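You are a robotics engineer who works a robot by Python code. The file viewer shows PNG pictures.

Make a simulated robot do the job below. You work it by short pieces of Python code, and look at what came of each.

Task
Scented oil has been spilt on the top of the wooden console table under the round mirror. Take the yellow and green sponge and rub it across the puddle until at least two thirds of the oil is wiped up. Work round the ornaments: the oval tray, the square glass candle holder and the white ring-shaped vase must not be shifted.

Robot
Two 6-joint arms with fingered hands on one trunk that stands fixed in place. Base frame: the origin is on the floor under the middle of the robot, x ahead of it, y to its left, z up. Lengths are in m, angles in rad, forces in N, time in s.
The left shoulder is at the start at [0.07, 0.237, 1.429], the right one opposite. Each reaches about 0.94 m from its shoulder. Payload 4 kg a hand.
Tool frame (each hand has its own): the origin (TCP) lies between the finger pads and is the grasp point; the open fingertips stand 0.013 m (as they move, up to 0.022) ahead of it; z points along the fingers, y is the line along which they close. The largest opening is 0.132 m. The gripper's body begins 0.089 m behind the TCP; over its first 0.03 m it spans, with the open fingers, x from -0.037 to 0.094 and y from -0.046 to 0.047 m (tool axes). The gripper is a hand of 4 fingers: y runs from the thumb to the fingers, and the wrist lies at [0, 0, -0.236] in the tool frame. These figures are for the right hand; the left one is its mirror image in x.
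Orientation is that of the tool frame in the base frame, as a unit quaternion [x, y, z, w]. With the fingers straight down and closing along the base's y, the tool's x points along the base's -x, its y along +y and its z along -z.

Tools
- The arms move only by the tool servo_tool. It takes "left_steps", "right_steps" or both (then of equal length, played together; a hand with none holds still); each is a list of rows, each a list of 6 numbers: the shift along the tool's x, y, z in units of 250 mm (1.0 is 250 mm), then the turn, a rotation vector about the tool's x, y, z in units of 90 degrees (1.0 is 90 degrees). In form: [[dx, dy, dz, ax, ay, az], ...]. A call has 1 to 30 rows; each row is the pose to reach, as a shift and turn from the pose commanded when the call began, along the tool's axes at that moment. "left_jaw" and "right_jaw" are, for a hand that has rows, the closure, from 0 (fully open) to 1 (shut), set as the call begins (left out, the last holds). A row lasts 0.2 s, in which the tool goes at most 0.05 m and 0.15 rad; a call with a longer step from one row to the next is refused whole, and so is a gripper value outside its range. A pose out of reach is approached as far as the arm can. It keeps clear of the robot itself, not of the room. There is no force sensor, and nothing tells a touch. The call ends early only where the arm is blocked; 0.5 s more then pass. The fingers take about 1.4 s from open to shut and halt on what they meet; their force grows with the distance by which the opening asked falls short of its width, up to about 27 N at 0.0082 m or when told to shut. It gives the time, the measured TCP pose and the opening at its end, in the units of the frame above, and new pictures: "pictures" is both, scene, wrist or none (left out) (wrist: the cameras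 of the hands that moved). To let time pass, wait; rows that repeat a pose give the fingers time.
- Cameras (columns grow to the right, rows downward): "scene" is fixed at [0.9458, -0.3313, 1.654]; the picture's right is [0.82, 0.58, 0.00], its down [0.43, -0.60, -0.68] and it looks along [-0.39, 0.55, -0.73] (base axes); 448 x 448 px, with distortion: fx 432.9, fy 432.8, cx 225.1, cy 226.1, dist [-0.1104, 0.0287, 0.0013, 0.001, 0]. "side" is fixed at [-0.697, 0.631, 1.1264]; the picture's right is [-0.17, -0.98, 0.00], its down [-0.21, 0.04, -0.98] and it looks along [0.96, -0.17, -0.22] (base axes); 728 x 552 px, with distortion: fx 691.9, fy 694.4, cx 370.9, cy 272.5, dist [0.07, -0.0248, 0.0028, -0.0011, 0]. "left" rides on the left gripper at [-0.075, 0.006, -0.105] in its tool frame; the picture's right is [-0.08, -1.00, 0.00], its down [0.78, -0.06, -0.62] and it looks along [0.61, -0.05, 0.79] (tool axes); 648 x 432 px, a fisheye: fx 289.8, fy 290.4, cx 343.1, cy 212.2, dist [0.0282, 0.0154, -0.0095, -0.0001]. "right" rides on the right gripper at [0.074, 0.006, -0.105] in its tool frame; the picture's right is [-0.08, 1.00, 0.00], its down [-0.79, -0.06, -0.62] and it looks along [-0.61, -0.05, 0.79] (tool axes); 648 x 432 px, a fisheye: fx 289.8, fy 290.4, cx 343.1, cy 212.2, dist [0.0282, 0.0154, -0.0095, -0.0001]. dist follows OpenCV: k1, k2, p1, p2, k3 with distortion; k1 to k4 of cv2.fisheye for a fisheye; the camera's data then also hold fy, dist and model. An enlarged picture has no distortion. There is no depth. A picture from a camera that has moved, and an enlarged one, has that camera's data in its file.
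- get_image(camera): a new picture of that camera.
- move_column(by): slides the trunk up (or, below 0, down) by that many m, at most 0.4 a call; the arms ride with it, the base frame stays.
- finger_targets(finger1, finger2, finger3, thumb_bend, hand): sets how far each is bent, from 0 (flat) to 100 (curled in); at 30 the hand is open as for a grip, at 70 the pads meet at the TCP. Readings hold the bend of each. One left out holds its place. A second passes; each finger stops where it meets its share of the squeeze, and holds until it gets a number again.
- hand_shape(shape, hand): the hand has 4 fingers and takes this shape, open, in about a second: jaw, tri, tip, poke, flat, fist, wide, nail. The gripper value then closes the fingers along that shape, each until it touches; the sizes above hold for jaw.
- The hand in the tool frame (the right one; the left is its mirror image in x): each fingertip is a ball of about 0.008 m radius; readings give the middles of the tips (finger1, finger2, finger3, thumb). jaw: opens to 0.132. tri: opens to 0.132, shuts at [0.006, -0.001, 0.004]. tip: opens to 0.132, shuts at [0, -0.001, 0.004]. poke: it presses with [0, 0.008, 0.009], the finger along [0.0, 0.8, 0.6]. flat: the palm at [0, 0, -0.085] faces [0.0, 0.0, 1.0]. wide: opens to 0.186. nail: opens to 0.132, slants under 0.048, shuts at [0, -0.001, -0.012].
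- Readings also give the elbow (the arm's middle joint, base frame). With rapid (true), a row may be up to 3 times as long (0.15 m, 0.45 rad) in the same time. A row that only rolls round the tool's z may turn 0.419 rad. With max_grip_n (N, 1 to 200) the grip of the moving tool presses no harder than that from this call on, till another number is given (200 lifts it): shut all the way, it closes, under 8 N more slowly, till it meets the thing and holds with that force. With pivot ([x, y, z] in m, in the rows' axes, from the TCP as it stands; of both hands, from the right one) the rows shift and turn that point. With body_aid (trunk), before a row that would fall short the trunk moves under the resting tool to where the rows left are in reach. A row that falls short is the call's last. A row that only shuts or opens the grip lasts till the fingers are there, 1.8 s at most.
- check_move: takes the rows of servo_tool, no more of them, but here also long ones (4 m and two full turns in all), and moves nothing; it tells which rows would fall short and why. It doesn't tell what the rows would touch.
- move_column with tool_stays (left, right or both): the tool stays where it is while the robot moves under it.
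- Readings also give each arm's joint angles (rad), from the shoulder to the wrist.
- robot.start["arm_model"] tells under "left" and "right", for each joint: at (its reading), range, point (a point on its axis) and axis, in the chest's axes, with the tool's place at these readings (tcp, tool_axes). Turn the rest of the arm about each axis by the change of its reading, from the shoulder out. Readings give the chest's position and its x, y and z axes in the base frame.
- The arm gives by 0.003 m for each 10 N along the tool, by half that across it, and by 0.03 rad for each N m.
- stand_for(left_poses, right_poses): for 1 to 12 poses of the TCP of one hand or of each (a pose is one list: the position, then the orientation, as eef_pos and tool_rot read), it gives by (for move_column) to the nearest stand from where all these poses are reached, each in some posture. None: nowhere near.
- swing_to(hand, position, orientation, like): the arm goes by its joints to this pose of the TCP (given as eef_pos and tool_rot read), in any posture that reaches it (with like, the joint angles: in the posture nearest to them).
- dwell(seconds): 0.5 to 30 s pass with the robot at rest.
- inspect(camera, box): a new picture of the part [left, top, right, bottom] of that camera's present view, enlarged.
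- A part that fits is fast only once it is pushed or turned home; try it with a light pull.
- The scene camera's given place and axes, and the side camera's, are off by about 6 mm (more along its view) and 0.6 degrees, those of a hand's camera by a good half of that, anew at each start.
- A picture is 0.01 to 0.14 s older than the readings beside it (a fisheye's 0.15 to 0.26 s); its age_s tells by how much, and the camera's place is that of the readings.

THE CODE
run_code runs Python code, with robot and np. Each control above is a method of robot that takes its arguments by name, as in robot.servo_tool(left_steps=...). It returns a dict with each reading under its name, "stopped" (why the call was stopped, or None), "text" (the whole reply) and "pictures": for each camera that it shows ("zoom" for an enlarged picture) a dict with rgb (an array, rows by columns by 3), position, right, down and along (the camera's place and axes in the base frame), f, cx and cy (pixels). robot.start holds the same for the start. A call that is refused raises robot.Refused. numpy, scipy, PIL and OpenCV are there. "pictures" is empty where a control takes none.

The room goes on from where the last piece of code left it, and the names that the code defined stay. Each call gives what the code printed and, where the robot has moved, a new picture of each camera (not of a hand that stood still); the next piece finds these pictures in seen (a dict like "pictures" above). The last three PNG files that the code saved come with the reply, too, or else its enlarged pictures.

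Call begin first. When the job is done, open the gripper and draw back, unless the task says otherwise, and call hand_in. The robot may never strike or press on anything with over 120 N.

Request:
begin()

```text
The code runs in /workdir/runs/start0.
clock: 0.0
left_eef_pos: [0.4328, 0.4807, 1.0828]
left_tool_rot: [0.001, 1.0, 0.0, 0.0]
left_finger_gap: 0.1319
left_shape: jaw
left_bend: [30.0, 30.0, 30.0, 30.0]
left_fingertips: [[-0.0222, 0.0737, 0.0046], [-0.0002, 0.0734, 0.0053], [0.0223, 0.0742, 0.0052], [0.0, -0.0759, 0.0044]]
left_joint angles: [0.002, 1.147, 0.0, 1.932, 1.171, -1.719, 1.902]
left_elbow: [0.1014, 0.5633, 1.2823]
right_eef_pos: [0.6997, -0.2364, 1.1108]
right_tool_rot: [-0.001, 1.0, 0.0, 0.0]
right_finger_gap: 0.132
right_shape: jaw
right_bend: [30.0, 30.0, 30.0, 30.0]
right_fingertips: [[0.0235, 0.0739, 0.0051], [0.0, 0.0732, 0.0044], [-0.0235, 0.0739, 0.0048], [0.0002, -0.0754, 0.0042]]
right_joint angles: [0.922, 0.0, 0.0, 1.072, 0.0, -1.991, -1.571]
right_elbow: [0.3729, -0.2355, 1.2362]
trunk travel left (down, up): [-0.911, 0.029]
chest position: [0.0003, 0.0011, 1.4286]
chest axes: [[1.0, 0.0, -0.0003], [0.0, 1.0, -0.0001], [0.0003, 0.0001, 1.0]]
at 0 s; pictures: scene, right, left, side
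```

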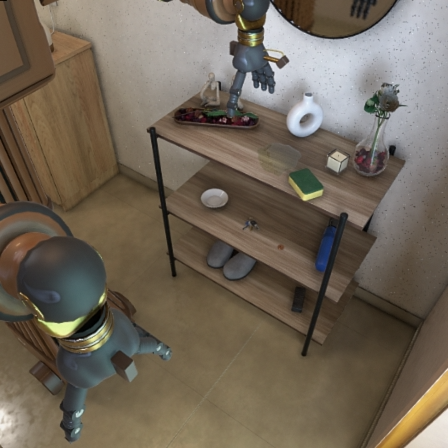

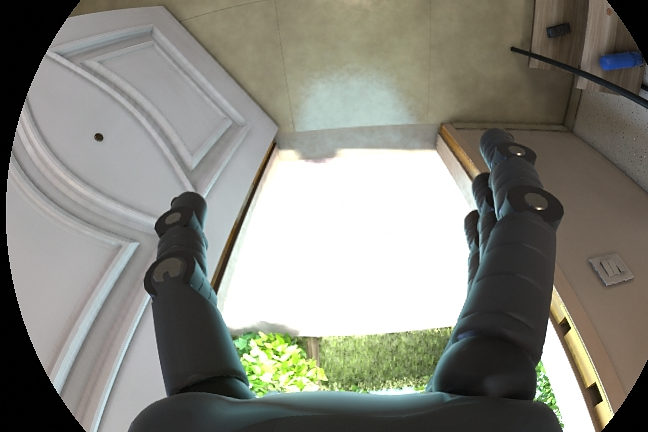

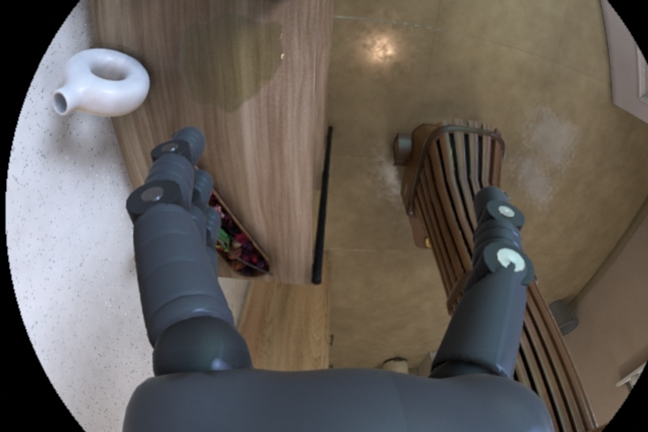

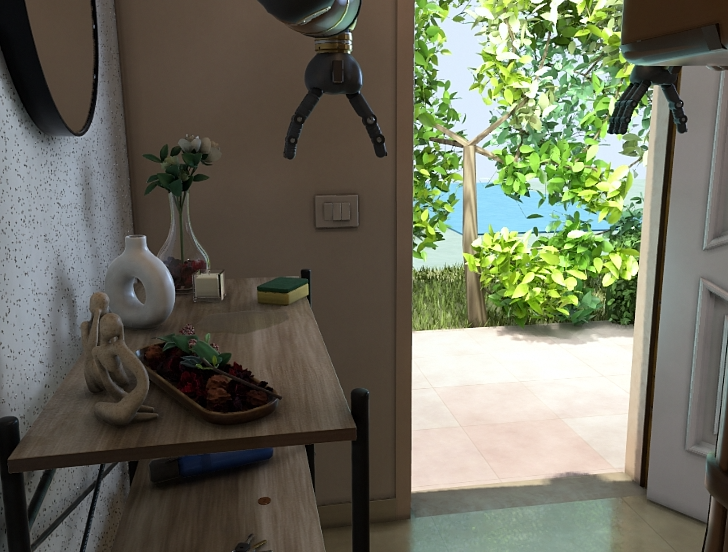

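```python
import json
from PIL import Image
print(robot.start.keys())
print(robot.start['arm_model'])
for k,v in robot.start['pictures'].items():
    print(k,{a:(b if a!='rgb' else b.shape) for a,b in v.items()})
r=robot.inspect(camera='scene',box=[240,80,410,250])
Image.fromarray(r['pictures']['zoom']['rgb']).save('a.png')
print({a:(b if a!='rgb' else b.shape) for a,b in r['pictures']['zoom'].items()})
z1=r['pictures']['zoom']
r=robot.inspect(camera='side',box=[90,210,340,400])
z2=r['pictures']['zoom']
Image.fromarray(r['pictures']['zoom']['rgb']).save('b.png')
r=robot.inspect(camera='left',box=[130,0,350,160])
z3=r['pictures']['zoom']
Image.fromarray(r['pictures']['zoom']['rgb']).save('c.png')
```

```text
dict_keys(['stopped', 'text', 'clock', 'left_eef_pos', 'left_tool_rot', 'left_finger_gap', 'left_shape', 'left_bend', 'left_fingertips', 'left_joint angles', 'left_elbow', 'right_eef_pos', 'right_tool_rot', 'right_finger_gap', 'right_shape', 'right_bend', 'right_fingertips', 'right_joint angles', 'right_elbow', 'trunk travel left (down, up)', 'chest position', 'chest axes', 'pictures', 'arm_model'])
{'left': {'at': [0.00175, 1.14703, 0.0, 1.93225, 1.17112, -1.71863, 1.90276], 'range': [[-1.15192, 2.96706], [-0.40143, 2.56563], [0.0, 0.0], [0.03491, 2.51327], [-2.86234, 2.86234], [-2.00713, 2.00713], [-3.00197, 3.00197]], 'point': [[0.0695, 0.1636, 0.0003], [0.0695, 0.2366, 0.0003], [0.0696, 0.3346, -0.0439], [0.1011, 0.5633, -0.147], [0.2144, 0.5547, -0.1429], [0.4316, 0.4798, -0.1087], [0.4316, 0.4799, -0.1637]], 'axis': [[0.0, -1.0, -0.0001], [1.0, 0.0, 0.002], [0.0, 0.0, 0.0], [0.0019, -0.4111, -0.9116], [-0.9351, 0.3224, -0.1473], [-0.3258, -0.9454, -0.0011], [-0.0004, -0.001, 1.0]], 'slides': [False, False, False, False, False, False, False], 'tcp': [0.4317, 0.48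, -0.345], 'tool_axes': [[-1.0, -0.0001, -0.0004], [-0.0001, 1.0, 0.001], [0.0004, 0.001, -1.0]]}, 'right': {'at': [0.92084, 0.00035, 0.0, 1.07146, 0.00035, -1.99212, -1.57045], 'range': [[-1.15192, 2.96706], [-0.40143, 2.56563], [0.0, 0.0], [0.03491, 2.51327], [-2.86234, 2.86234], [-2.00713, 2.00713], [-3.00197, 3.00197]], 'point': [[0.0695, -0.1639, 0.0003], [0.0695, -0.2369, 0.0003], [0.1552, -0.2369, -0.0648], [0.3738, -0.2369, -0.1917], [0.4864, -0.237, -0.1754], [0.6983, -0.237, -0.0804], [0.6983, -0.237, -0.1354]], 'axis': [[0.0, -1.0, -0.0001], [-0.6049, 0.0001, -0.7963], [0.0, 0.0, 0.0], [-0.0002, -1.0, 0.0001], [0.9124, -0.0002, 0.4093], [0.0, -1.0, -0.0003], [0.0004, 0.0003, -1.0]], 'slides': [False, False, False, False, False, False, False], 'tcp': [0.6984, -0.2369, -0.3167], 'tool_axes': [[-1.0, 0.0004, -0.0004], [0.0004, 1.0, 0.0003], [0.0004, 0.0003, -1.0]]}}
scene {'position': array([ 0.9458, -0.3313,  1.654 ]), 'right': array([0.8154, 0.5788, 0.    ]), 'down': array([ 0.4253, -0.5992, -0.6783]), 'along': array([-0.3926,  0.5531, -0.7348]), 'f': 432.9, 'cx': 225.1, 'cy': 226.1, 'fy': 432.8, 'dist': array([-0.1104,  0.0287,  0.0013,  0.001 ,  0.    ]), 'model': 'radial', 'age_s': 0.07, 'rgb': (448, 448, 3)}
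right {'position': array([ 0.6246, -0.2313,  1.2156]), 'right': array([0.0766, 0.9971, 0.0011]), 'down': array([ 0.784 , -0.0609,  0.6178]), 'along': array([ 0.616 , -0.0465, -0.7863]), 'f': 289.8, 'cx': 343.1, 'cy': 212.2, 'fy': 290.4, 'dist': array([ 0.0282,  0.0154, -0.0095, -0.0001]), 'model': 'fisheye', 'age_s': 0.245, 'rgb': (432, 648, 3)}
left {'position': array([0.5076, 0.4855, 1.1865]), 'right': array([ 7.75e-02, -9.97e-01, -9.00e-04]), 'down': array([-0.7843, -0.0614,  0.6173]), 'along': array([-0.6156, -0.0471, -0.7867]), 'f': 289.8, 'cx': 343.1, 'cy': 212.2, 'fy': 290.4, 'dist': array([ 0.0282,  0.0154, -0.0095, -0.0001]), 'model': 'fisheye', 'age_s': 0.221, 'rgb': (432, 648, 3)}
side {'position': array([-0.697 ,  0.631 ,  1.1264]), 'right': array([-0.1734, -0.9848,  0.    ]), 'down': array([-0.2125,  0.0374, -0.9765]), 'along': array([ 0.9617, -0.1693, -0.2157]), 'f': 691.9, 'cx': 370.9, 'cy': 272.5, 'fy': 694.4, 'dist': array([ 0.07  , -0.0248,  0.0028, -0.0011,  0.    ]), 'model': 'radial', 'age_s': 0.075, 'rgb': (552, 728, 3)}
{'position': array([ 0.9458, -0.3313,  1.654 ]), 'right': array([0.8154, 0.5788, 0.    ]), 'down': array([ 0.4253, -0.5992, -0.6783]), 'along': array([-0.3926,  0.5531, -0.7348]), 'f': 1102.0, 'cx': -37.9, 'cy': 385.5, 'age_s': 0.07, 'rgb': (448, 448, 3)}
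at 0 s; pictures: a.png, b.png, c.png
```

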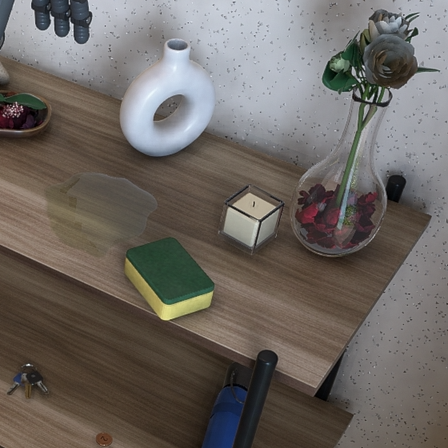

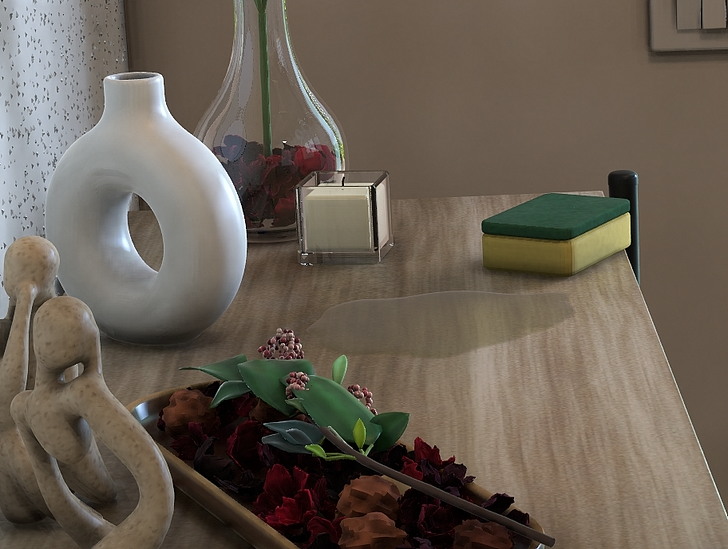

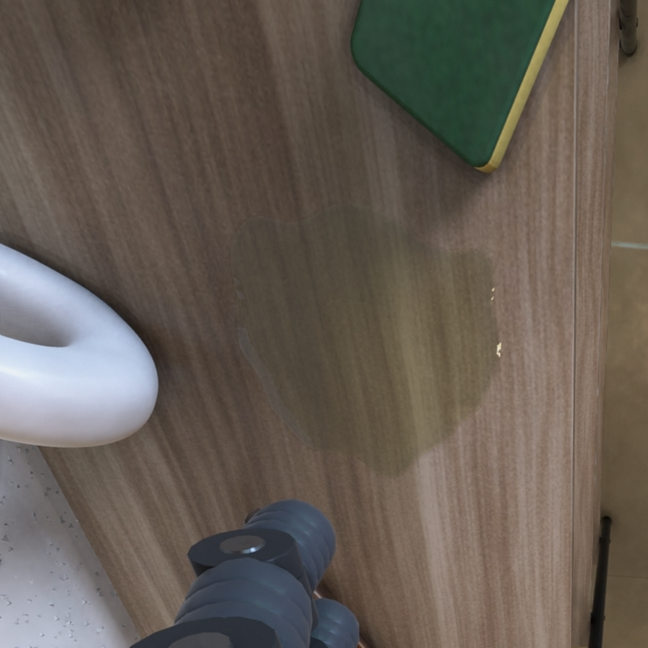

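```python
import cv2
from scipy.spatial.transform import Rotation as Rot
def ray(p,u,v):
    fy=p.get('fy',p['f'])
    if 'dist' in p:
        K=np.array([[p['f'],0,p['cx']],[0,fy,p['cy']],[0,0,1.]])
        pt=np.array([[[u,v]]],float)
        if p['model']=='fisheye': x,y=cv2.fisheye.undistortPoints(pt,K,np.array(p['dist']))[0,0]
        else: x,y=cv2.undistortPoints(pt,K,np.array(p['dist']))[0,0]
    else:
        x=(u-p['cx'])/p['f'];y=(v-p['cy'])/fy
    d=x*np.array(p['right'])+y*np.array(p['down'])+np.array(p['along'])
    return np.array(p['position']),d/np.linalg.norm(d)
def proj(p,X):
    X=np.atleast_2d(X)-np.array(p['position'])
    c=np.stack([X@p['right'],X@p['down'],X@p['along']],1)
    fy=p.get('fy',p['f'])
    K=np.array([[p['f'],0,p['cx']],[0,fy,p['cy']],[0,0,1.]])
    if 'dist' in p:
        if p['model']=='fisheye': return cv2.fisheye.projectPoints(c[None],np.zeros(3),np.zeros(3),K,np.array(p['dist']))[0][0]
        return cv2.projectPoints(c,np.zeros(3),np.zeros(3),K,np.array(p['dist']))[0][:,0]
    return np.stack([p['f']*c[:,0]/c[:,2]+p['cx'],fy*c[:,1]/c[:,2]+p['cy']],1)
def tri(*obs):
    A=np.zeros((3,3));b=np.zeros(3);rs=[]
    for p,u,v in obs:
        o,d=ray(p,u,v);M=np.eye(3)-np.outer(d,d);A+=M;b+=M@o;rs.append((o,M))
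    X=np.linalg.solve(A,b)
    return X.round(4),[round(float(np.linalg.norm(M@(X-o))),4) for o,M in rs]
def onz(p,u,v,z):
    o,d=ray(p,u,v);return (o+d*(z-o[2])/d[2]).round(4)
for z in (z2,z3): print({a:(b if a!='rgb' else b.shape) for a,b in z.items()})
print('A',tri((z1,170,237),(z2,482,222),(z3,351,55)))
print('A',tri((z1,170,237),(z2,482,222)))
print('B',tri((z1,125,251),(z2,570,232),(z3,485,168)))
print('B',tri((z1,125,251),(z2,570,232)))
print('C',tri((z1,166,304),(z2,630,201)))
print('D',tri((z1,214,286),(z2,550,193)))
print('Bb',tri((z1,126,272),(z2,572,276)))
print('Cb',tri((z1,165,320),(z2,630,245)))
S=robot.start['pictures']
print('corner near', tri((S['scene'],150,127),(S['side'],356,429)))
print('corner far', tri((z1,316,388),(z2,604,192)))
print('vase top', tri((z1,177,45),(z2,133,76),(S['left'],61,103)))
```

```text
{'position': array([-0.697 ,  0.631 ,  1.1264]), 'right': array([-0.1734, -0.9848,  0.    ]), 'down': array([-0.2125,  0.0374, -0.9765]), 'along': array([ 0.9617, -0.1693, -0.2157]), 'f': 2012.9, 'cx': 812.4, 'cy': 181.0, 'age_s': 0.075, 'rgb': (549, 728, 3)}
{'position': array([0.5076, 0.4855, 1.1865]), 'right': array([ 7.75e-02, -9.97e-01, -9.00e-04]), 'down': array([-0.7843, -0.0614,  0.6173]), 'along': array([-0.6156, -0.0471, -0.7867]), 'f': 568.8, 'cx': 631.6, 'cy': 689.3, 'age_s': 0.221, 'rgb': (648, 648, 3)}
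A (array([0.5639, 0.6188, 0.8254]), [0.0049, 0.0034, 0.0075])
A (array([0.5649, 0.6231, 0.8258]), [0.0013, 0.0013])
B (array([0.5328, 0.5649, 0.8255]), [0.0064, 0.0039, 0.0087])
B (array([0.5343, 0.57  , 0.8252]), [0.0024, 0.0024])
C (array([0.6143, 0.5238, 0.8232]), [0.0001, 0.0001])
D (array([0.6449, 0.5765, 0.8251]), [0.0015, 0.0015])
Bb (array([0.5392, 0.5696, 0.7956]), [0.0028, 0.0028])
Cb (array([0.6145, 0.5261, 0.7946]), [0.0022, 0.0022])
corner near (array([0.0082, 0.5314, 0.7981]), [0.009, 0.009])
corner far (array([0.7936, 0.5302, 0.7912]), [0.002, 0.002])
vase top (array([0.4503, 0.8101, 0.9426]), [0.0075, 0.0006, 0.0079])
at 0 s; pictures: none, as the robot has not moved
```

```python
ZT=0.793
def ortho(p,z=ZT,x0=0.2,x1=0.85,y0=0.45,y1=0.9,res=0.001,grid=True):
    xs=np.arange(x0,x1,res);ys=np.arange(y1,y0,-res)
    X,Y=np.meshgrid(xs,ys)
    P=np.stack([X.ravel(),Y.ravel(),np.full(X.size,z)],1)
    uv=proj(p,P).astype(np.float32).reshape(X.shape+(2,))
    im=cv2.remap(np.ascontiguousarray(p['rgb']),uv[...,0],uv[...,1],cv2.INTER_CUBIC)
    if grid:
        for x in np.arange(np.ceil(x0*20)/20,x1,0.05):
            c=int(round((x-x0)/res));cv2.line(im,(c,0),(c,8),(255,255,0),1);cv2.putText(im,'%.2f'%x,(c-14,20),0,0.35,(255,255,0))
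            for y in np.arange(np.ceil(y0*20)/20,y1,0.05):
                cv2.circle(im,(c,int(round((y1-y)/res))),1,(0,255,255),-1)
        for y in np.arange(np.ceil(y0*20)/20,y1,0.05):
            c=int(round((y1-y)/res));cv2.putText(im,'%.2f'%y,(2,c+4),0,0.35,(255,255,0))
    return im
r=robot.inspect(camera='scene',box=[160,50,420,240]);z4=r['pictures']['zoom']
Image.fromarray(ortho(z4,x0=0.0)).save('a.png')
Image.fromarray(ortho(z3,x0=0.0)).save('b.png')
Image.fromarray(ortho(z2,x0=0.0)).save('c.png')
```

```text
at 0 s; pictures: a.png, b.png, c.png
```

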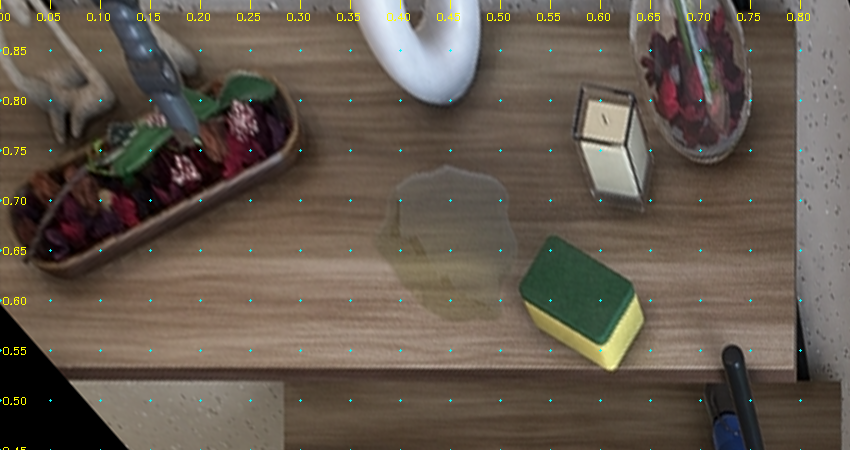

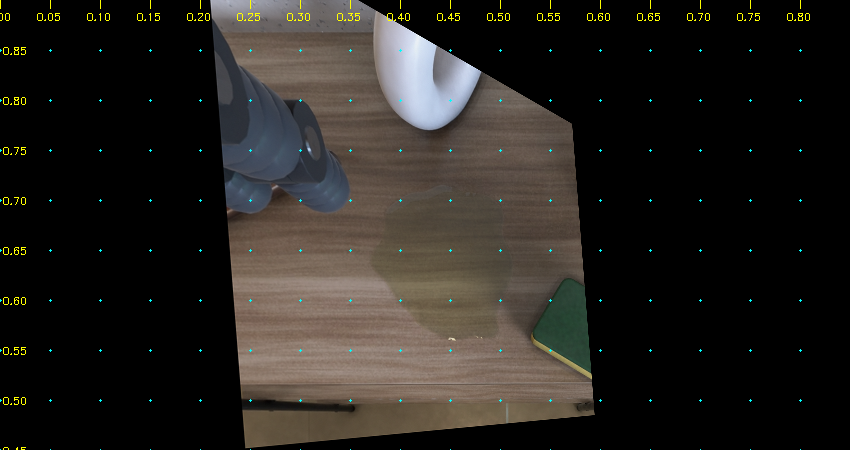

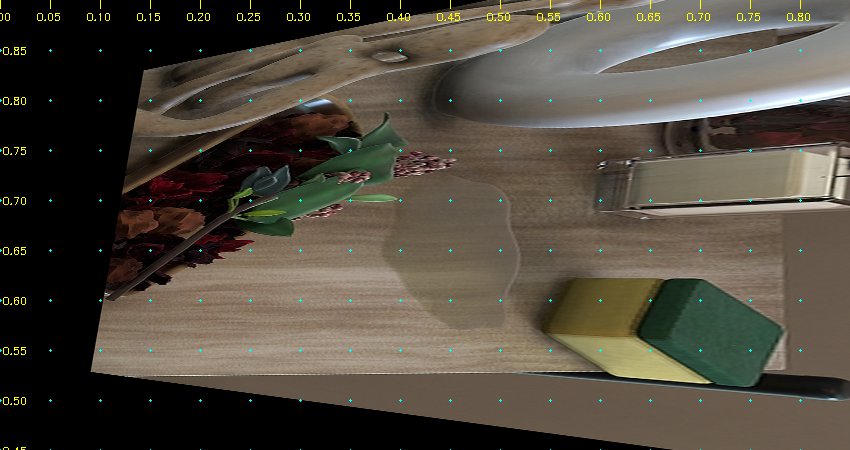

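```python
def Rdown(deg):
    a=np.radians(deg); y=np.array([np.cos(a),np.sin(a),0]); z=np.array([0,0,-1.]); x=np.cross(y,z)
    return Rot.from_matrix(np.stack([x,y,z],1))
def pose(p,deg): return list(map(float,p))+list(map(float,Rdown(deg).as_quat()))
poses=[pose([0.589,0.573,0.82],60),pose([0.589,0.573,0.98],60),pose([0.37,0.69,0.815],0),pose([0.52,0.69,0.815],0),pose([0.35,0.6,0.815],0),pose([0.55,0.6,0.815],0),pose([0.45,0.6,1.0],0)]
r=robot.stand_for(left_poses=poses);print(r['text'])
for p in poses: print(robot.stand_for(left_poses=[p])['text'])
```

```text
by: None
by: -0.3
by: -0.2
by: -0.1
by: -0.3
by: -0.1
by: -0.3
by: 0.0
at 0 s; pictures: scene, side
```

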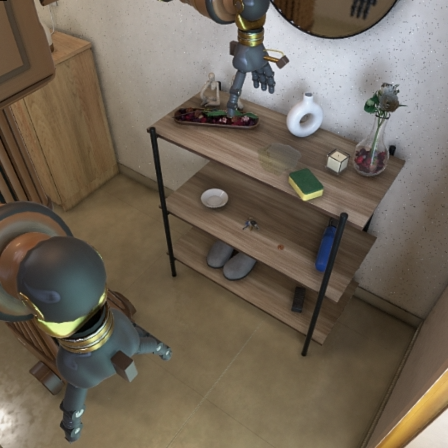

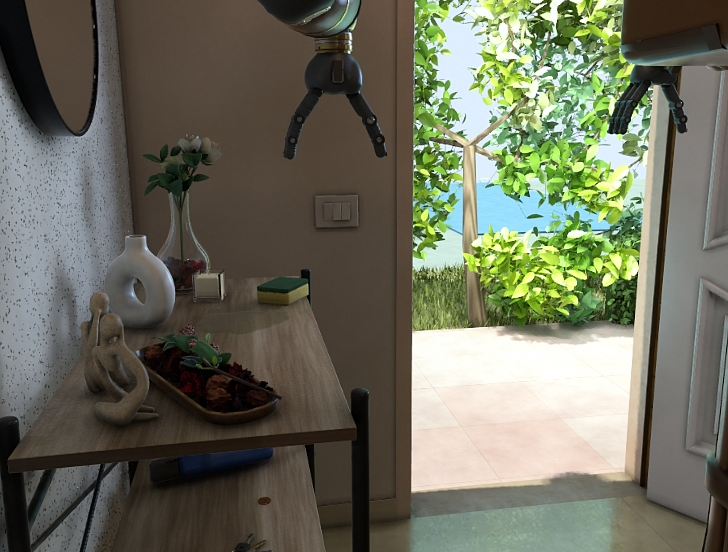

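```python
from scipy.optimize import least_squares
AM=robot.start['arm_model']['left']
def fk(q,cz=1.4286):
    R=np.eye(3);t=np.zeros(3);pts=[]
    for i in range(7):
        ax=np.array(AM['axis'][i]);p=np.array(AM['point'][i])
        pts.append(R@p+t+[0,0.001,cz])
        if np.linalg.norm(ax)<0.5: continue
        Ri=Rot.from_rotvec(ax/np.linalg.norm(ax)*(q[i]-AM['at'][i])).as_matrix()
        t=R@(p-Ri@p)+t;R=R@Ri
    return R@np.array(AM['tcp'])+t+[0,0.001,cz],R@np.array(AM['tool_axes']).T,pts
idx=[0,1,3,4,5,6]
lo=np.array([AM['range'][i][0] for i in idx]);hi=np.array([AM['range'][i][1] for i in idx])
def ik(p,R,cz,q0=None):
    q0=np.array(AM['at'] if q0 is None else q0,float)
    def f(x):
        q=q0.copy();q[idx]=x;P,Rm,_=fk(q,cz)
        return np.r_[P-p,0.3*Rot.from_matrix(Rm@R.as_matrix().T).as_rotvec()]
    s=least_squares(f,np.clip(q0[idx],lo+1e-3,hi-1e-3),bounds=(lo,hi))
    q=q0.copy();q[idx]=s.x
    return q,np.linalg.norm(s.fun)
for by in (-0.15,-0.2,-0.25,-0.3):
    print(by)
    for p in poses+[pose([0.589,0.573,0.9],60)]:
        q,e=ik(np.array(p[:3]),Rot.from_quat(p[3:]),1.4286+by)
        print('  ',p[:3],q.round(2),round(e,4),fk(q,1.4286+by)[2][3].round(2))
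```

```text
-0.15
   [0.589, 0.573, 0.82] [ 0.65  0.6   0.    0.9   0.47 -1.64  0.69] 0.0 [0.27 0.44 1.06]
   [0.589, 0.573, 0.98] [ 0.77  0.69  0.    1.15  0.53 -1.99  0.76] 0.0 [0.28 0.47 1.1 ]
   [0.37, 0.69, 0.815] [-0.31  1.3   0.    1.33  1.38 -1.21 -0.25] 0.0 [0.07 0.58 1.18]
   [0.52, 0.69, 0.815] [ 0.63  0.79  0.    0.71  0.61 -1.52 -0.57] 0.0 [0.24 0.49 1.09]
   [0.35, 0.6, 0.815] [-0.67  1.57  0.    1.65  1.51 -0.92  0.1 ] 0.011 [0.09 0.6  1.26]
   [0.55, 0.6, 0.815] [ 0.52  0.69  0.    1.01  0.59 -1.63 -0.35] 0.0 [0.23 0.47 1.06]
   [0.45, 0.6, 1.0] [ 0.1   1.35  0.    1.62  1.35 -1.69  0.05] 0.0 [0.11 0.59 1.2 ]
   [0.589, 0.573, 0.9] [ 0.68  0.65  0.    1.07  0.51 -1.82  0.74] 0.0 [0.27 0.46 1.08]
-0.2
   [0.589, 0.573, 0.82] [ 0.66  0.64  0.    1.02  0.5  -1.76  0.72] 0.0 [0.27 0.45 1.02]
   [0.589, 0.573, 0.98] [ 0.82  0.72  0.    1.16  0.55 -2.01  0.75] 0.0229 [0.29 0.47 1.07]
   [0.37, 0.69, 0.815] [-0.53  1.57  0.    1.37  1.69 -1.07 -0.23] 0.0095 [0.1  0.6  1.21]
   [0.52, 0.69, 0.815] [ 0.61  0.84  0.    0.86  0.66 -1.64 -0.51] 0.0 [0.23 0.51 1.05]
   [0.35, 0.6, 0.815] [-0.54  1.57  0.    1.65  1.53 -1.1   0.09] 0.0348 [0.1  0.6  1.21]
   [0.55, 0.6, 0.815] [ 0.53  0.74  0.    1.11  0.63 -1.75 -0.31] 0.0 [0.23 0.48 1.02]
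   [0.45, 0.6, 1.0] [-0.17  1.76  0.    1.63  1.75 -1.39  0.06] 0.0 [0.11 0.59 1.29]
   [0.589, 0.573, 0.9] [ 0.73  0.68  0.    1.13  0.53 -1.93  0.75] 0.0 [0.28 0.46 1.04]
-0.25
   [0.589, 0.573, 0.82] [ 0.69  0.67  0.    1.09  0.52 -1.87  0.75] 0.0 [0.27 0.46 0.98]
   [0.589, 0.573, 0.98] [ 0.87  0.75  0.    1.17  0.58 -2.01  0.75] 0.0496 [0.29 0.48 1.03]
   [0.37, 0.69, 0.815] [-0.39  1.57  0.    1.35  1.66 -1.24 -0.24] 0.0266 [0.1  0.6  1.17]
   [0.52, 0.69, 0.815] [ 0.62  0.89  0.    0.95  0.69 -1.75 -0.48] 0.0 [0.23 0.52 1.01]
   [0.35, 0.6, 0.815] [-0.4   1.57  0.    1.65  1.55 -1.28  0.08] 0.0532 [0.1  0.6  1.17]
   [0.55, 0.6, 0.815] [ 0.57  0.78  0.    1.19  0.66 -1.85 -0.28] 0.0 [0.23 0.49 0.98]
   [0.45, 0.6, 1.0] [-0.09  1.82  0.    1.62  1.81 -1.47  0.05] 0.0 [0.11 0.59 1.26]
   [0.589, 0.573, 0.9] [ 0.79  0.7   0.    1.16  0.53 -2.01  0.76] 0.0064 [0.29 0.47 1.01]
-0.3
   [0.589, 0.573, 0.82] [ 0.75  0.69  0.    1.14  0.53 -1.97  0.76] 0.0 [0.28 0.47 0.95]
   [0.589, 0.573, 0.98] [ 0.81  0.86  0.    1.34  0.78 -2.01  0.86] 0.0749 [0.26 0.51 0.99]
   [0.37, 0.69, 0.815] [-0.24  1.57  0.    1.34  1.64 -1.41 -0.24] 0.0383 [0.1  0.6  1.12]
   [0.52, 0.69, 0.815] [ 0.67  0.92  0.    1.01  0.71 -1.85 -0.46] 0.0 [0.23 0.52 0.98]
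   [0.35, 0.6, 0.815] [-0.25  1.57  0.    1.65  1.56 -1.46  0.08] 0.0658 [0.1  0.6  1.12]
   [0.55, 0.6, 0.815] [ 0.63  0.81  0.    1.24  0.68 -1.95 -0.26] 0.0 [0.24 0.5  0.95]
   [0.45, 0.6, 1.0] [ 0.45  1.39  0.    1.63  1.42 -2.01  0.07] 0.0123 [0.13 0.59 1.08]
   [0.589, 0.573, 0.9] [ 0.84  0.73  0.    1.16  0.56 -2.01  0.75] 0.0337 [0.29 0.48 0.97]
at 0 s; pictures: none, as the robot has not moved
```

```python
test=[([0.589,0.573,0.82],60),([0.589,0.573,0.98],60),([0.38,0.685,0.815],0),([0.45,0.685,0.815],0),([0.51,0.685,0.815],0),([0.36,0.6,0.815],0),([0.45,0.6,0.815],0),([0.54,0.6,0.815],0),([0.38,0.685,0.86],0),([0.38,0.6,0.86],0),([0.45,0.6,0.95],0)]
for by in (-0.07,-0.09,-0.11,-0.13):
    print(by)
    for p,d in test:
        q,e=ik(np.array(p),Rdown(d),1.4286+by,q0=[0.5,0.7,0,1.0,0.6,-1.6,0])
        print('  ',p,q.round(2),round(e,4),fk(q,1.4286+by)[2][3].round(2))
```

```text
-0.07
   [0.589, 0.573, 0.82] [ 0.72  0.53  0.    0.58  0.4  -1.39  0.6 ] 0.0 [0.3  0.42 1.15]
   [0.589, 0.573, 0.98] [ 0.68  0.65  0.    1.07  0.51 -1.82  0.74] 0.0 [0.27 0.46 1.16]
   [0.38, 0.685, 0.815] [-0.05  0.99  0.    1.13  1.06 -1.29 -0.39] 0.0 [0.09 0.54 1.16]
   [0.45, 0.685, 0.815] [ 0.31  0.83  0.    0.85  0.8  -1.38 -0.52] 0.0 [0.17 0.5  1.14]
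   [0.51, 0.685, 0.815] [ 0.72  0.71  0.    0.38  0.54 -1.28 -0.68] 0.0 [0.27 0.47 1.17]
   [0.36, 0.6, 0.815] [-0.3   1.05  0.    1.49  1.08 -1.23 -0.07] 0.0 [0.05 0.55 1.18]
   [0.45, 0.6, 0.815] [ 0.12  0.8   0.    1.22  0.8  -1.45 -0.25] 0.0 [0.13 0.5  1.12]
   [0.54, 0.6, 0.815] [ 0.52  0.63  0.    0.8   0.54 -1.44 -0.42] 0.0 [0.24 0.45 1.12]
   [0.38, 0.685, 0.86] [-0.15  1.12  0.    1.25  1.19 -1.29 -0.3 ] 0.0 [0.08 0.56 1.2 ]
   [0.38, 0.6, 0.86] [-0.29  1.14  0.    1.55  1.15 -1.28 -0.02] 0.0 [0.06 0.56 1.21]
   [0.45, 0.6, 0.95] [ 0.06  1.08  0.    1.51  1.08 -1.6  -0.06] 0.0 [0.11 0.55 1.19]
-0.09
   [0.589, 0.573, 0.82] [ 0.68  0.55  0.    0.69  0.42 -1.46  0.63] 0.0 [0.29 0.42 1.12]
   [0.589, 0.573, 0.98] [ 0.69  0.67  0.    1.09  0.52 -1.87  0.75] 0.0 [0.27 0.46 1.14]
   [0.38, 0.685, 0.815] [-0.09  1.05  0.    1.18  1.11 -1.29 -0.35] 0.0 [0.08 0.55 1.16]
   [0.45, 0.685, 0.815] [ 0.28  0.86  0.    0.93  0.83 -1.42 -0.48] 0.0 [0.16 0.51 1.12]
   [0.51, 0.685, 0.815] [ 0.64  0.74  0.    0.55  0.58 -1.37 -0.62] 0.0 [0.25 0.48 1.14]
   [0.36, 0.6, 0.815] [-0.35  1.13  0.    1.54  1.14 -1.21 -0.03] 0.0 [0.05 0.56 1.19]
   [0.45, 0.6, 0.815] [ 0.1   0.84  0.    1.28  0.84 -1.48 -0.22] 0.0 [0.12 0.5  1.1 ]
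   [0.54, 0.6, 0.815] [ 0.5   0.65  0.    0.88  0.56 -1.5  -0.4 ] 0.0 [0.23 0.45 1.1 ]
   [0.38, 0.685, 0.86] [-0.19  1.19  0.    1.29  1.26 -1.28 -0.27] 0.0 [0.07 0.57 1.2 ]
   [0.38, 0.6, 0.86] [-0.34  1.24  0.    1.59  1.23 -1.24  0.02] 0.0 [0.06 0.58 1.22]
   [0.45, 0.6, 0.95] [ 0.06  1.12  0.    1.54  1.12 -1.61 -0.03] 0.0 [0.11 0.56 1.19]
-0.11
   [0.589, 0.573, 0.82] [ 0.66  0.57  0.    0.77  0.44 -1.53  0.65] 0.0 [0.28 0.43 1.1 ]
   [0.589, 0.573, 0.98] [ 0.72  0.68  0.    1.12  0.52 -1.91  0.75] 0.0 [0.28 0.46 1.13]
   [0.38, 0.685, 0.815] [-0.13  1.11  0.    1.24  1.17 -1.3  -0.31] 0.0 [0.08 0.56 1.16]
   [0.45, 0.685, 0.815] [ 0.26  0.9   0.    0.99  0.87 -1.45 -0.45] 0.0 [0.16 0.52 1.11]
   [0.51, 0.685, 0.815] [ 0.59  0.76  0.    0.66  0.62 -1.44 -0.58] 0.0 [0.24 0.49 1.12]
   [0.36, 0.6, 0.815] [-0.41  1.23  0.    1.59  1.22 -1.16  0.01] 0.0 [0.05 0.58 1.2 ]
   [0.45, 0.6, 0.815] [ 0.09  0.88  0.    1.33  0.88 -1.5  -0.19] 0.0 [0.12 0.51 1.09]
   [0.54, 0.6, 0.815] [ 0.49  0.67  0.    0.95  0.58 -1.55 -0.37] 0.0 [0.23 0.46 1.09]
   [0.38, 0.685, 0.86] [-0.25  1.27  0.    1.34  1.34 -1.26 -0.24] 0.0 [0.07 0.58 1.21]
   [0.38, 0.6, 0.86] [-0.42  1.36  0.    1.63  1.34 -1.17  0.06] 0.0 [0.07 0.59 1.24]
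   [0.45, 0.6, 0.95] [ 0.06  1.17  0.    1.56  1.17 -1.62 -0.01] 0.0 [0.11 0.57 1.18]
-0.13
   [0.589, 0.573, 0.82] [ 0.65  0.58  0.    0.84  0.45 -1.58  0.67] 0.0 [0.28 0.44 1.08]
   [0.589, 0.573, 0.98] [ 0.74  0.68  0.    1.14  0.53 -1.95  0.76] 0.0 [0.28 0.46 1.11]
   [0.38, 0.685, 0.815] [-0.18  1.17  0.    1.28  1.24 -1.29 -0.28] 0.0 [0.08 0.57 1.16]
   [0.45, 0.685, 0.815] [ 0.24  0.93  0.    1.05  0.9  -1.49 -0.42] 0.0 [0.15 0.53 1.1 ]
   [0.51, 0.685, 0.815] [ 0.57  0.79  0.    0.74  0.64 -1.49 -0.55] 0.0 [0.23 0.49 1.1 ]
   [0.36, 0.6, 0.815] [-0.5   1.36  0.    1.63  1.33 -1.08  0.06] 0.0 [0.06 0.59 1.22]
   [0.45, 0.6, 0.815] [ 0.08  0.92  0.    1.37  0.92 -1.53 -0.16] 0.0 [0.12 0.52 1.08]
   [0.54, 0.6, 0.815] [ 0.48  0.69  0.    1.01  0.6  -1.6  -0.35] 0.0 [0.22 0.47 1.07]
   [0.38, 0.685, 0.86] [-0.34  1.38  0.    1.37  1.45 -1.2  -0.21] 0.0 [0.08 0.59 1.22]
   [0.38, 0.6, 0.86] [-0.58  1.57  0.    1.65  1.52 -1.    0.09] 0.0029 [0.1  0.6  1.28]
   [0.45, 0.6, 0.95] [ 0.06  1.21  0.    1.58  1.21 -1.63  0.01] 0.0 [0.11 0.57 1.18]
at 0 s; pictures: none, as the robot has not moved
```

```python
state={}
def upd(r):
    state['p']=np.array(r['left_eef_pos']);state['R']=Rot.from_quat(r['left_tool_rot']);state['r']=r
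def show(r):
    print('t',r['clock'],'stopped',r['stopped'],'pos',r['left_eef_pos'],'rot',r['left_tool_rot'],'gap',r['left_finger_gap'],'q',r['left_joint angles'],'chest',r.get('chest position'))
r=robot.move_column(by=-0.09);upd(r);show(r)
cmd={'p':state['p'].copy(),'R':state['R']}
def rows_for(wps,step=0.03,astep=0.12):
    p0,R0=cmd['p'],cmd['R'];rows=[];pp,Rp=p0,R0
    for p,R in wps:
        p=np.array(p,float);dv=(Rp.inv()*R).as_rotvec()
        n=max(1,int(np.ceil(max(np.linalg.norm(p-pp)/step,np.linalg.norm(dv)/astep))))
        for k in range(1,n+1):
            pk=pp+(p-pp)*k/n;Rk=Rp*Rot.from_rotvec(dv*k/n)
            rows.append(list(map(float,np.r_[R0.inv().apply(pk-p0)/0.25,(R0.inv()*Rk).as_rotvec()/(np.pi/2)])))
        pp,Rp=p,R
    return rows,pp,Rp
def go(wps,step=0.03,astep=0.12,**kw):
    rows,p,R=rows_for(wps,step,astep)
    assert len(rows)<=30,len(rows)
    r=robot.servo_tool(left_steps=rows,**kw);upd(r)
    if r['stopped']: print(r['text']);cmd['p']=state['p'].copy();cmd['R']=state['R']
    else: cmd['p']=p;cmd['R']=R
    show(r);return r
r=go([([0.589,0.573,0.97],Rdown(60))])
print(r['text'])
```

```text
t 1.6 stopped None pos [0.4324, 0.4805, 0.9932] rot [0.001, 1.0, 0.0, 0.001] gap 0.1319 q [0.003, 1.147, 0.0, 1.932, 1.171, -1.719, 1.902] chest [0.0012, -0.0009, 1.3387]
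t 3.5 stopped None pos [0.589, 0.5718, 0.972] rot [0.257, 0.966, -0.001, -0.004] gap 0.132 q [0.693, 0.658, 0.0, 1.077, 0.508, -1.855, 0.742] chest [0.001, -0.0008, 1.3388]
clock: 3.5
left_eef_pos: [0.589, 0.5718, 0.972]
left_tool_rot: [0.257, 0.966, -0.001, -0.004]
left_finger_gap: 0.132
left_shape: jaw
left_bend: [30.0, 30.0, 30.0, 30.0]
left_fingertips: [[-0.0222, 0.0737, 0.0046], [-0.0002, 0.0734, 0.0053], [0.0223, 0.0742, 0.0052], [0.0, -0.0759, 0.0044]]
left_joint angles: [0.693, 0.658, 0.0, 1.077, 0.508, -1.855, 0.742]
left_elbow: [0.2773, 0.4568, 1.1413]
right_eef_pos: [0.6999, -0.2367, 1.0199]
right_tool_rot: [-0.001, 1.0, 0.0, -0.001]
right_finger_gap: 0.132
right_shape: jaw
right_bend: [30.0, 30.0, 30.0, 30.0]
right_fingertips: [[0.0235, 0.0739, 0.0051], [0.0, 0.0732, 0.0044], [-0.0235, 0.0739, 0.0048], [0.0002, -0.0754, 0.0042]]
right_joint angles: [0.92, 0.0, 0.0, 1.072, 0.0, -1.991, -1.571]
right_elbow: [0.3735, -0.2379, 1.1469]
left joints allow a turn about the tool's z of: [3.665, -2.269]
trunk travel left (down, up): [-0.821, 0.119]
chest position: [0.001, -0.0008, 1.3388]
chest axes: [[1.0, 0.0, -0.0009], [0.0, 1.0, -0.0001], [0.0009, 0.0001, 1.0]]
at 4 s; pictures: scene, right, left, side
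```

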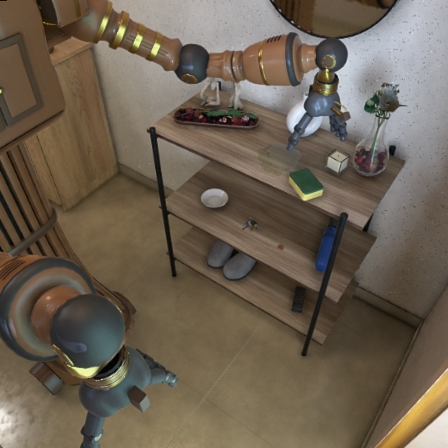

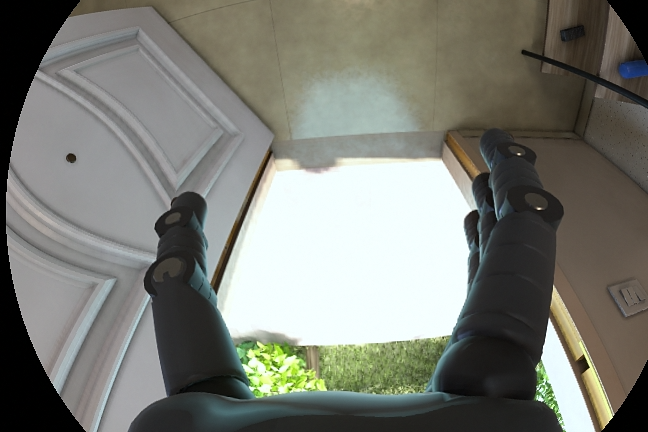

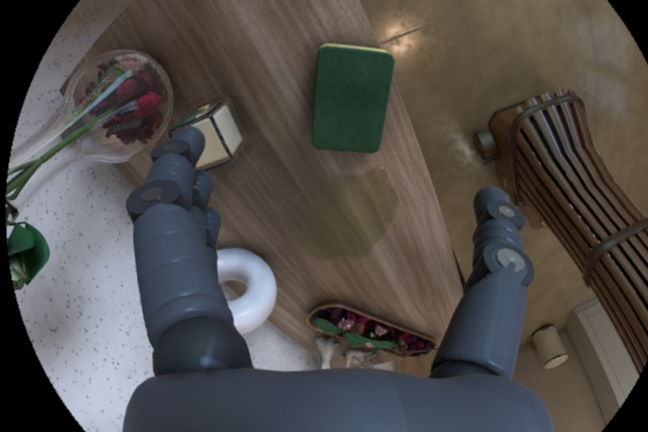

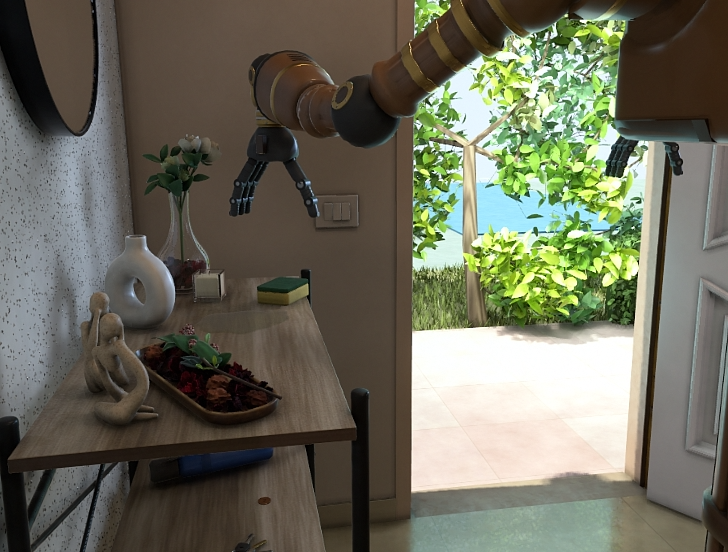

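```python
r=robot.inspect(camera='left',box=[250,20,470,290]);z5=r['pictures']['zoom']
Image.fromarray(z5['rgb']).save('a.png');print(z5['rgb'].shape)
def tips():
    return state['p']+state['R'].apply(np.array(state['r']['left_fingertips']))
def mark(p,X,col=(255,0,0)):
    im=p['rgb'].copy()
    for u,v in proj(p,X): cv2.drawMarker(im,(int(round(u)),int(round(v))),col,cv2.MARKER_CROSS,7,1)
    return im
r=robot.inspect(camera='side',box=[190,150,350,330]);z6=r['pictures']['zoom']
Image.fromarray(mark(z6,tips())).save('b.png')
r=robot.inspect(camera='scene',box=[260,100,370,210]);z7=r['pictures']['zoom']
Image.fromarray(mark(z7,tips())).save('c.png')
print(proj(z6,tips()),proj(z7,tips()))
```

```text
(648, 648, 3)
[[309.19954949 166.18217341]
 [291.94437808 171.12127162]
 [272.07714028 174.92003716]
 [513.9577094  179.11177988]] [[320.05406009 161.79497141]
 [300.59360176 145.03067281]
 [282.7335388  126.90711267]
 [110.34652908 199.52560226]]
at 4 s; pictures: a.png, b.png, c.png
```

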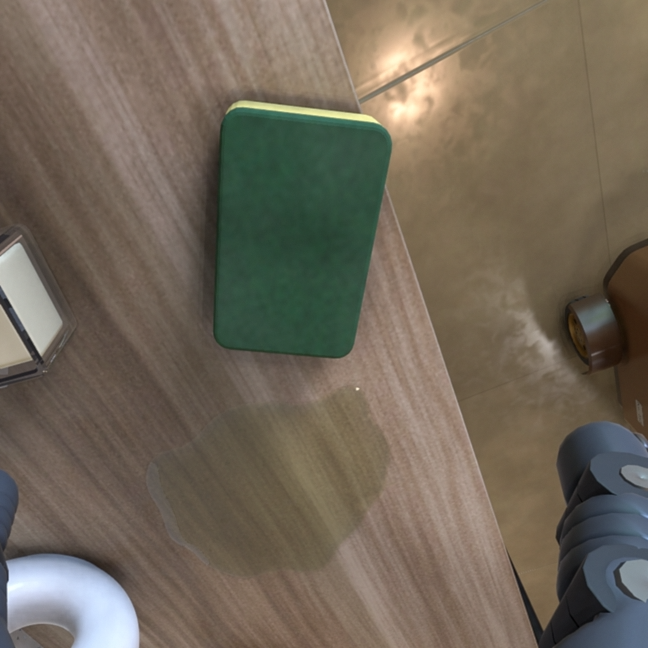

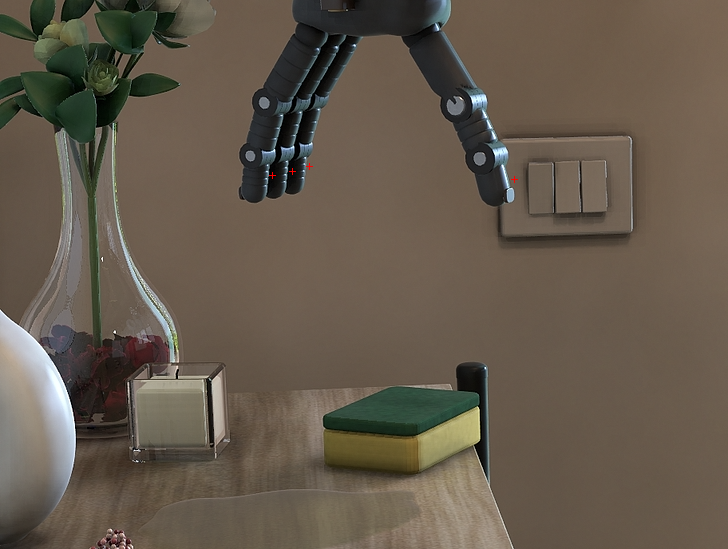

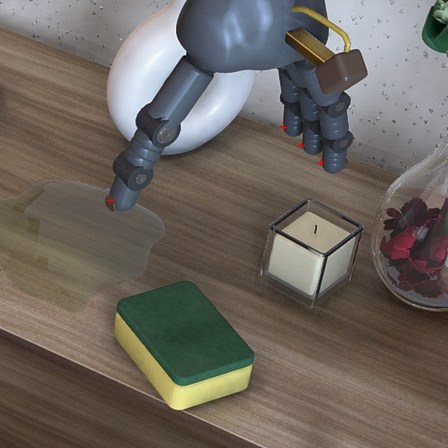

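```python
T=tips()
def fitrot(p,X,uv):
    a=[ray(p,*w)[1] for w in uv];b=[(x-p['position'])/np.linalg.norm(x-p['position']) for x in X]
    ax=np.mean([np.cross(i,j) for i,j in zip(a,b)],0)
    return Rot.from_rotvec(ax)
CR={'side':fitrot(z6,T,[(295,182),(277,187),(254,191),(494,194)]),'scene':fitrot(z7,T,[(335,160),(313,142),(294,125),(122,200)])}
print({k:np.degrees(v.as_rotvec()) for k,v in CR.items()})
def cor(p,name):
    q=dict(p)
    for k in('right','down','along'): q[k]=CR[name].apply(np.array(p[k]))
    return q
c1,c2,c6,c7=cor(z1,'scene'),cor(z2,'side'),cor(z6,'side'),cor(z7,'scene')
print('A',tri((c1,170,237),(c2,482,222)),tri((z5,216,346),(z3,351,55)))
print('B',tri((c1,125,251),(c2,570,232)),tri((z5,349,355),(z3,485,168)))
print('C',tri((c1,166,304),(c2,630,201)))
print('D',tri((c1,214,286),(c2,550,193)))
print('Bb',tri((c1,126,272),(c2,572,276)))
print('Cb',tri((c1,165,320),(c2,630,245)))
for z in (0.825,0.83,0.835):
    P=np.array([onz(z5,u,v,z) for u,v in [(213,348),(351,359),(394,127),(221,107)]]);print(z,P[:,:2].tolist(),P.mean(0))
print('wick',tri((c7,316,230),(c6,178,374)))
Image.fromarray(ortho(c7,z=0.83,x0=0.45,x1=0.7,y0=0.48,y1=0.68,res=0.0004)).save('a.png')
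Image.fromarray(ortho(z5,z=0.83,x0=0.45,x1=0.7,y0=0.48,y1=0.68,res=0.0004)).save('b.png')
Image.fromarray(ortho(seen['left'],z=0.80,x0=0.1)).save('c.png')
```

```text
{'side': array([-0.06377297, -0.40002911, -0.45133629]), 'scene': array([-0.17375498,  0.16518605,  0.30709982])}
A (array([0.5616, 0.6111, 0.8339]), [0.0013, 0.0013]) (array([0.5618, 0.6143, 0.824 ]), [0.0025, 0.0025])
B (array([0.5315, 0.5585, 0.8331]), [0.0, 0.0]) (array([0.5296, 0.56  , 0.8215]), [0.0027, 0.0027])
C (array([0.6114, 0.5119, 0.8319]), [0.0023, 0.0023])
D (array([0.6414, 0.5642, 0.8339]), [0.0009, 0.0009])
Bb (array([0.5364, 0.558 , 0.8038]), [0.0004, 0.0004])
Cb (array([0.6115, 0.5142, 0.8034]), [0.0001, 0.0001])
0.825 [[0.5614, 0.6184], [0.5283, 0.5622], [0.6103, 0.5137], [0.6435, 0.5687]] [0.585875 0.56575  0.825   ]
0.83 [[0.5634, 0.6168], [0.5309, 0.5617], [0.6113, 0.5142], [0.6438, 0.5681]] [0.58735 0.5652  0.83   ]
0.835 [[0.5653, 0.6152], [0.5335, 0.5613], [0.6123, 0.5147], [0.6442, 0.5676]] [0.588825 0.5647   0.835   ]
wick (array([0.6217, 0.6986, 0.8515]), [0.0006, 0.0006])
at 4 s; pictures: a.png, b.png, c.png
```

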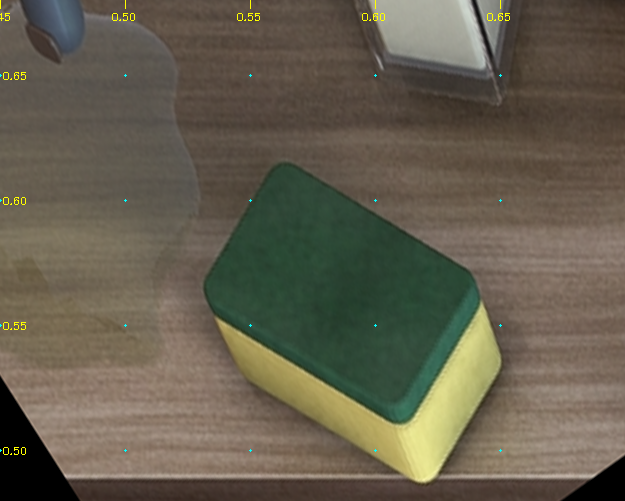

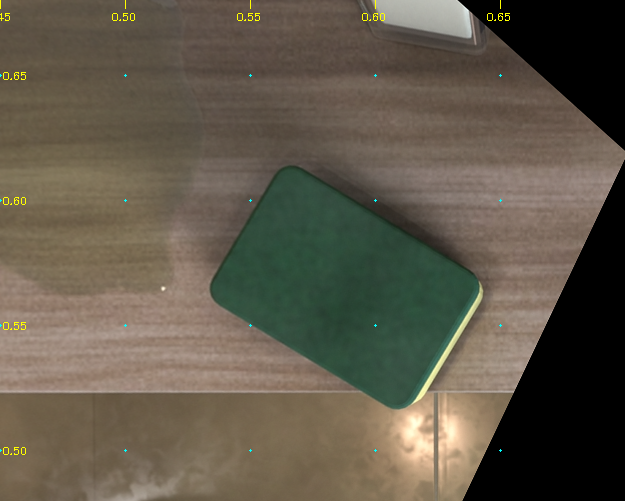

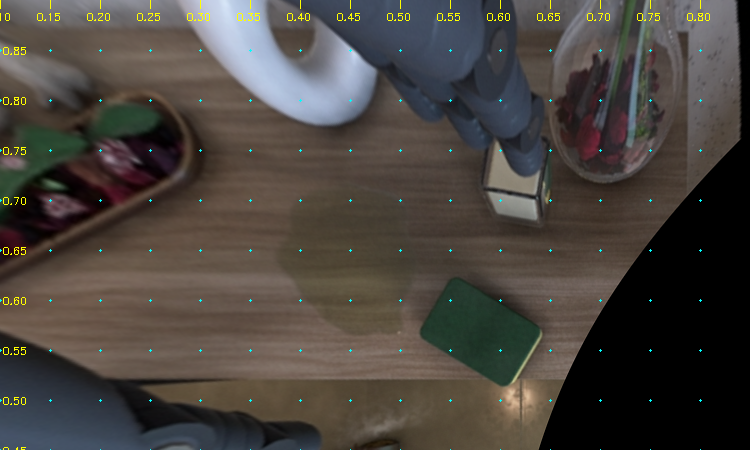

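```python
ZT=0.80
r=go([([0.587,0.565,0.90],Rdown(59))],left_jaw=0.53)
r=go([([0.587,0.565,0.90],Rdown(59))]*2)
print(r['left_fingertips'],r['left_bend'])
r=go([([0.587,0.565,0.90],Rdown(59))]*3,left_jaw=0.27)
print(r['left_fingertips'],r['left_bend'])
r=robot.inspect(camera='side',box=[220,220,340,320]);z=cor(r['pictures']['zoom'],'side')
Image.fromarray(mark(z,tips())).save('b.png')
r=robot.inspect(camera='scene',box=[260,110,370,220]);z=cor(r['pictures']['zoom'],'scene')
Image.fromarray(mark(z,tips())).save('c.png')
r=robot.get_image(camera='left');z=r['pictures']['left']
Image.fromarray(ortho(z,z=0.831,x0=0.45,x1=0.7,y0=0.48,y1=0.68,res=0.0004)).save('a.png')
```

```text
t 5.4 stopped None pos [0.5859, 0.5656, 0.8987] rot [0.267, 0.964, -0.002, -0.002] gap 0.0638 q [0.623, 0.613, 0.0, 0.997, 0.49, -1.705, 0.71] chest [-0.0, -0.0008, 1.3381]
t 6.3 stopped None pos [0.5858, 0.5657, 0.8987] rot [0.267, 0.964, -0.001, -0.003] gap 0.0623 q [0.623, 0.613, 0.0, 0.997, 0.49, -1.705, 0.71] chest [0.0001, -0.0008, 1.3381]
[[-0.0231, 0.0387, 0.0045], [-0.0001, 0.0385, 0.0052], [0.023, 0.039, 0.0052], [0.0002, -0.0411, 0.0042]] [51.0, 51.0, 51.0, 51.0]
t 7.9 stopped None pos [0.5859, 0.5656, 0.8987] rot [0.267, 0.964, -0.001, -0.003] gap 0.0957 q [0.623, 0.613, 0.0, 0.997, 0.49, -1.705, 0.71] chest [0.0001, -0.0008, 1.3381]
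[[-0.0231, 0.0561, 0.0048], [0.0004, 0.0558, 0.0048], [0.0229, 0.0569, 0.0053], [0.0004, -0.0569, 0.0042]] [41.0, 41.0, 41.0, 41.0]
at 8 s; pictures: scene, left, side, b.png, c.png, a.png
```

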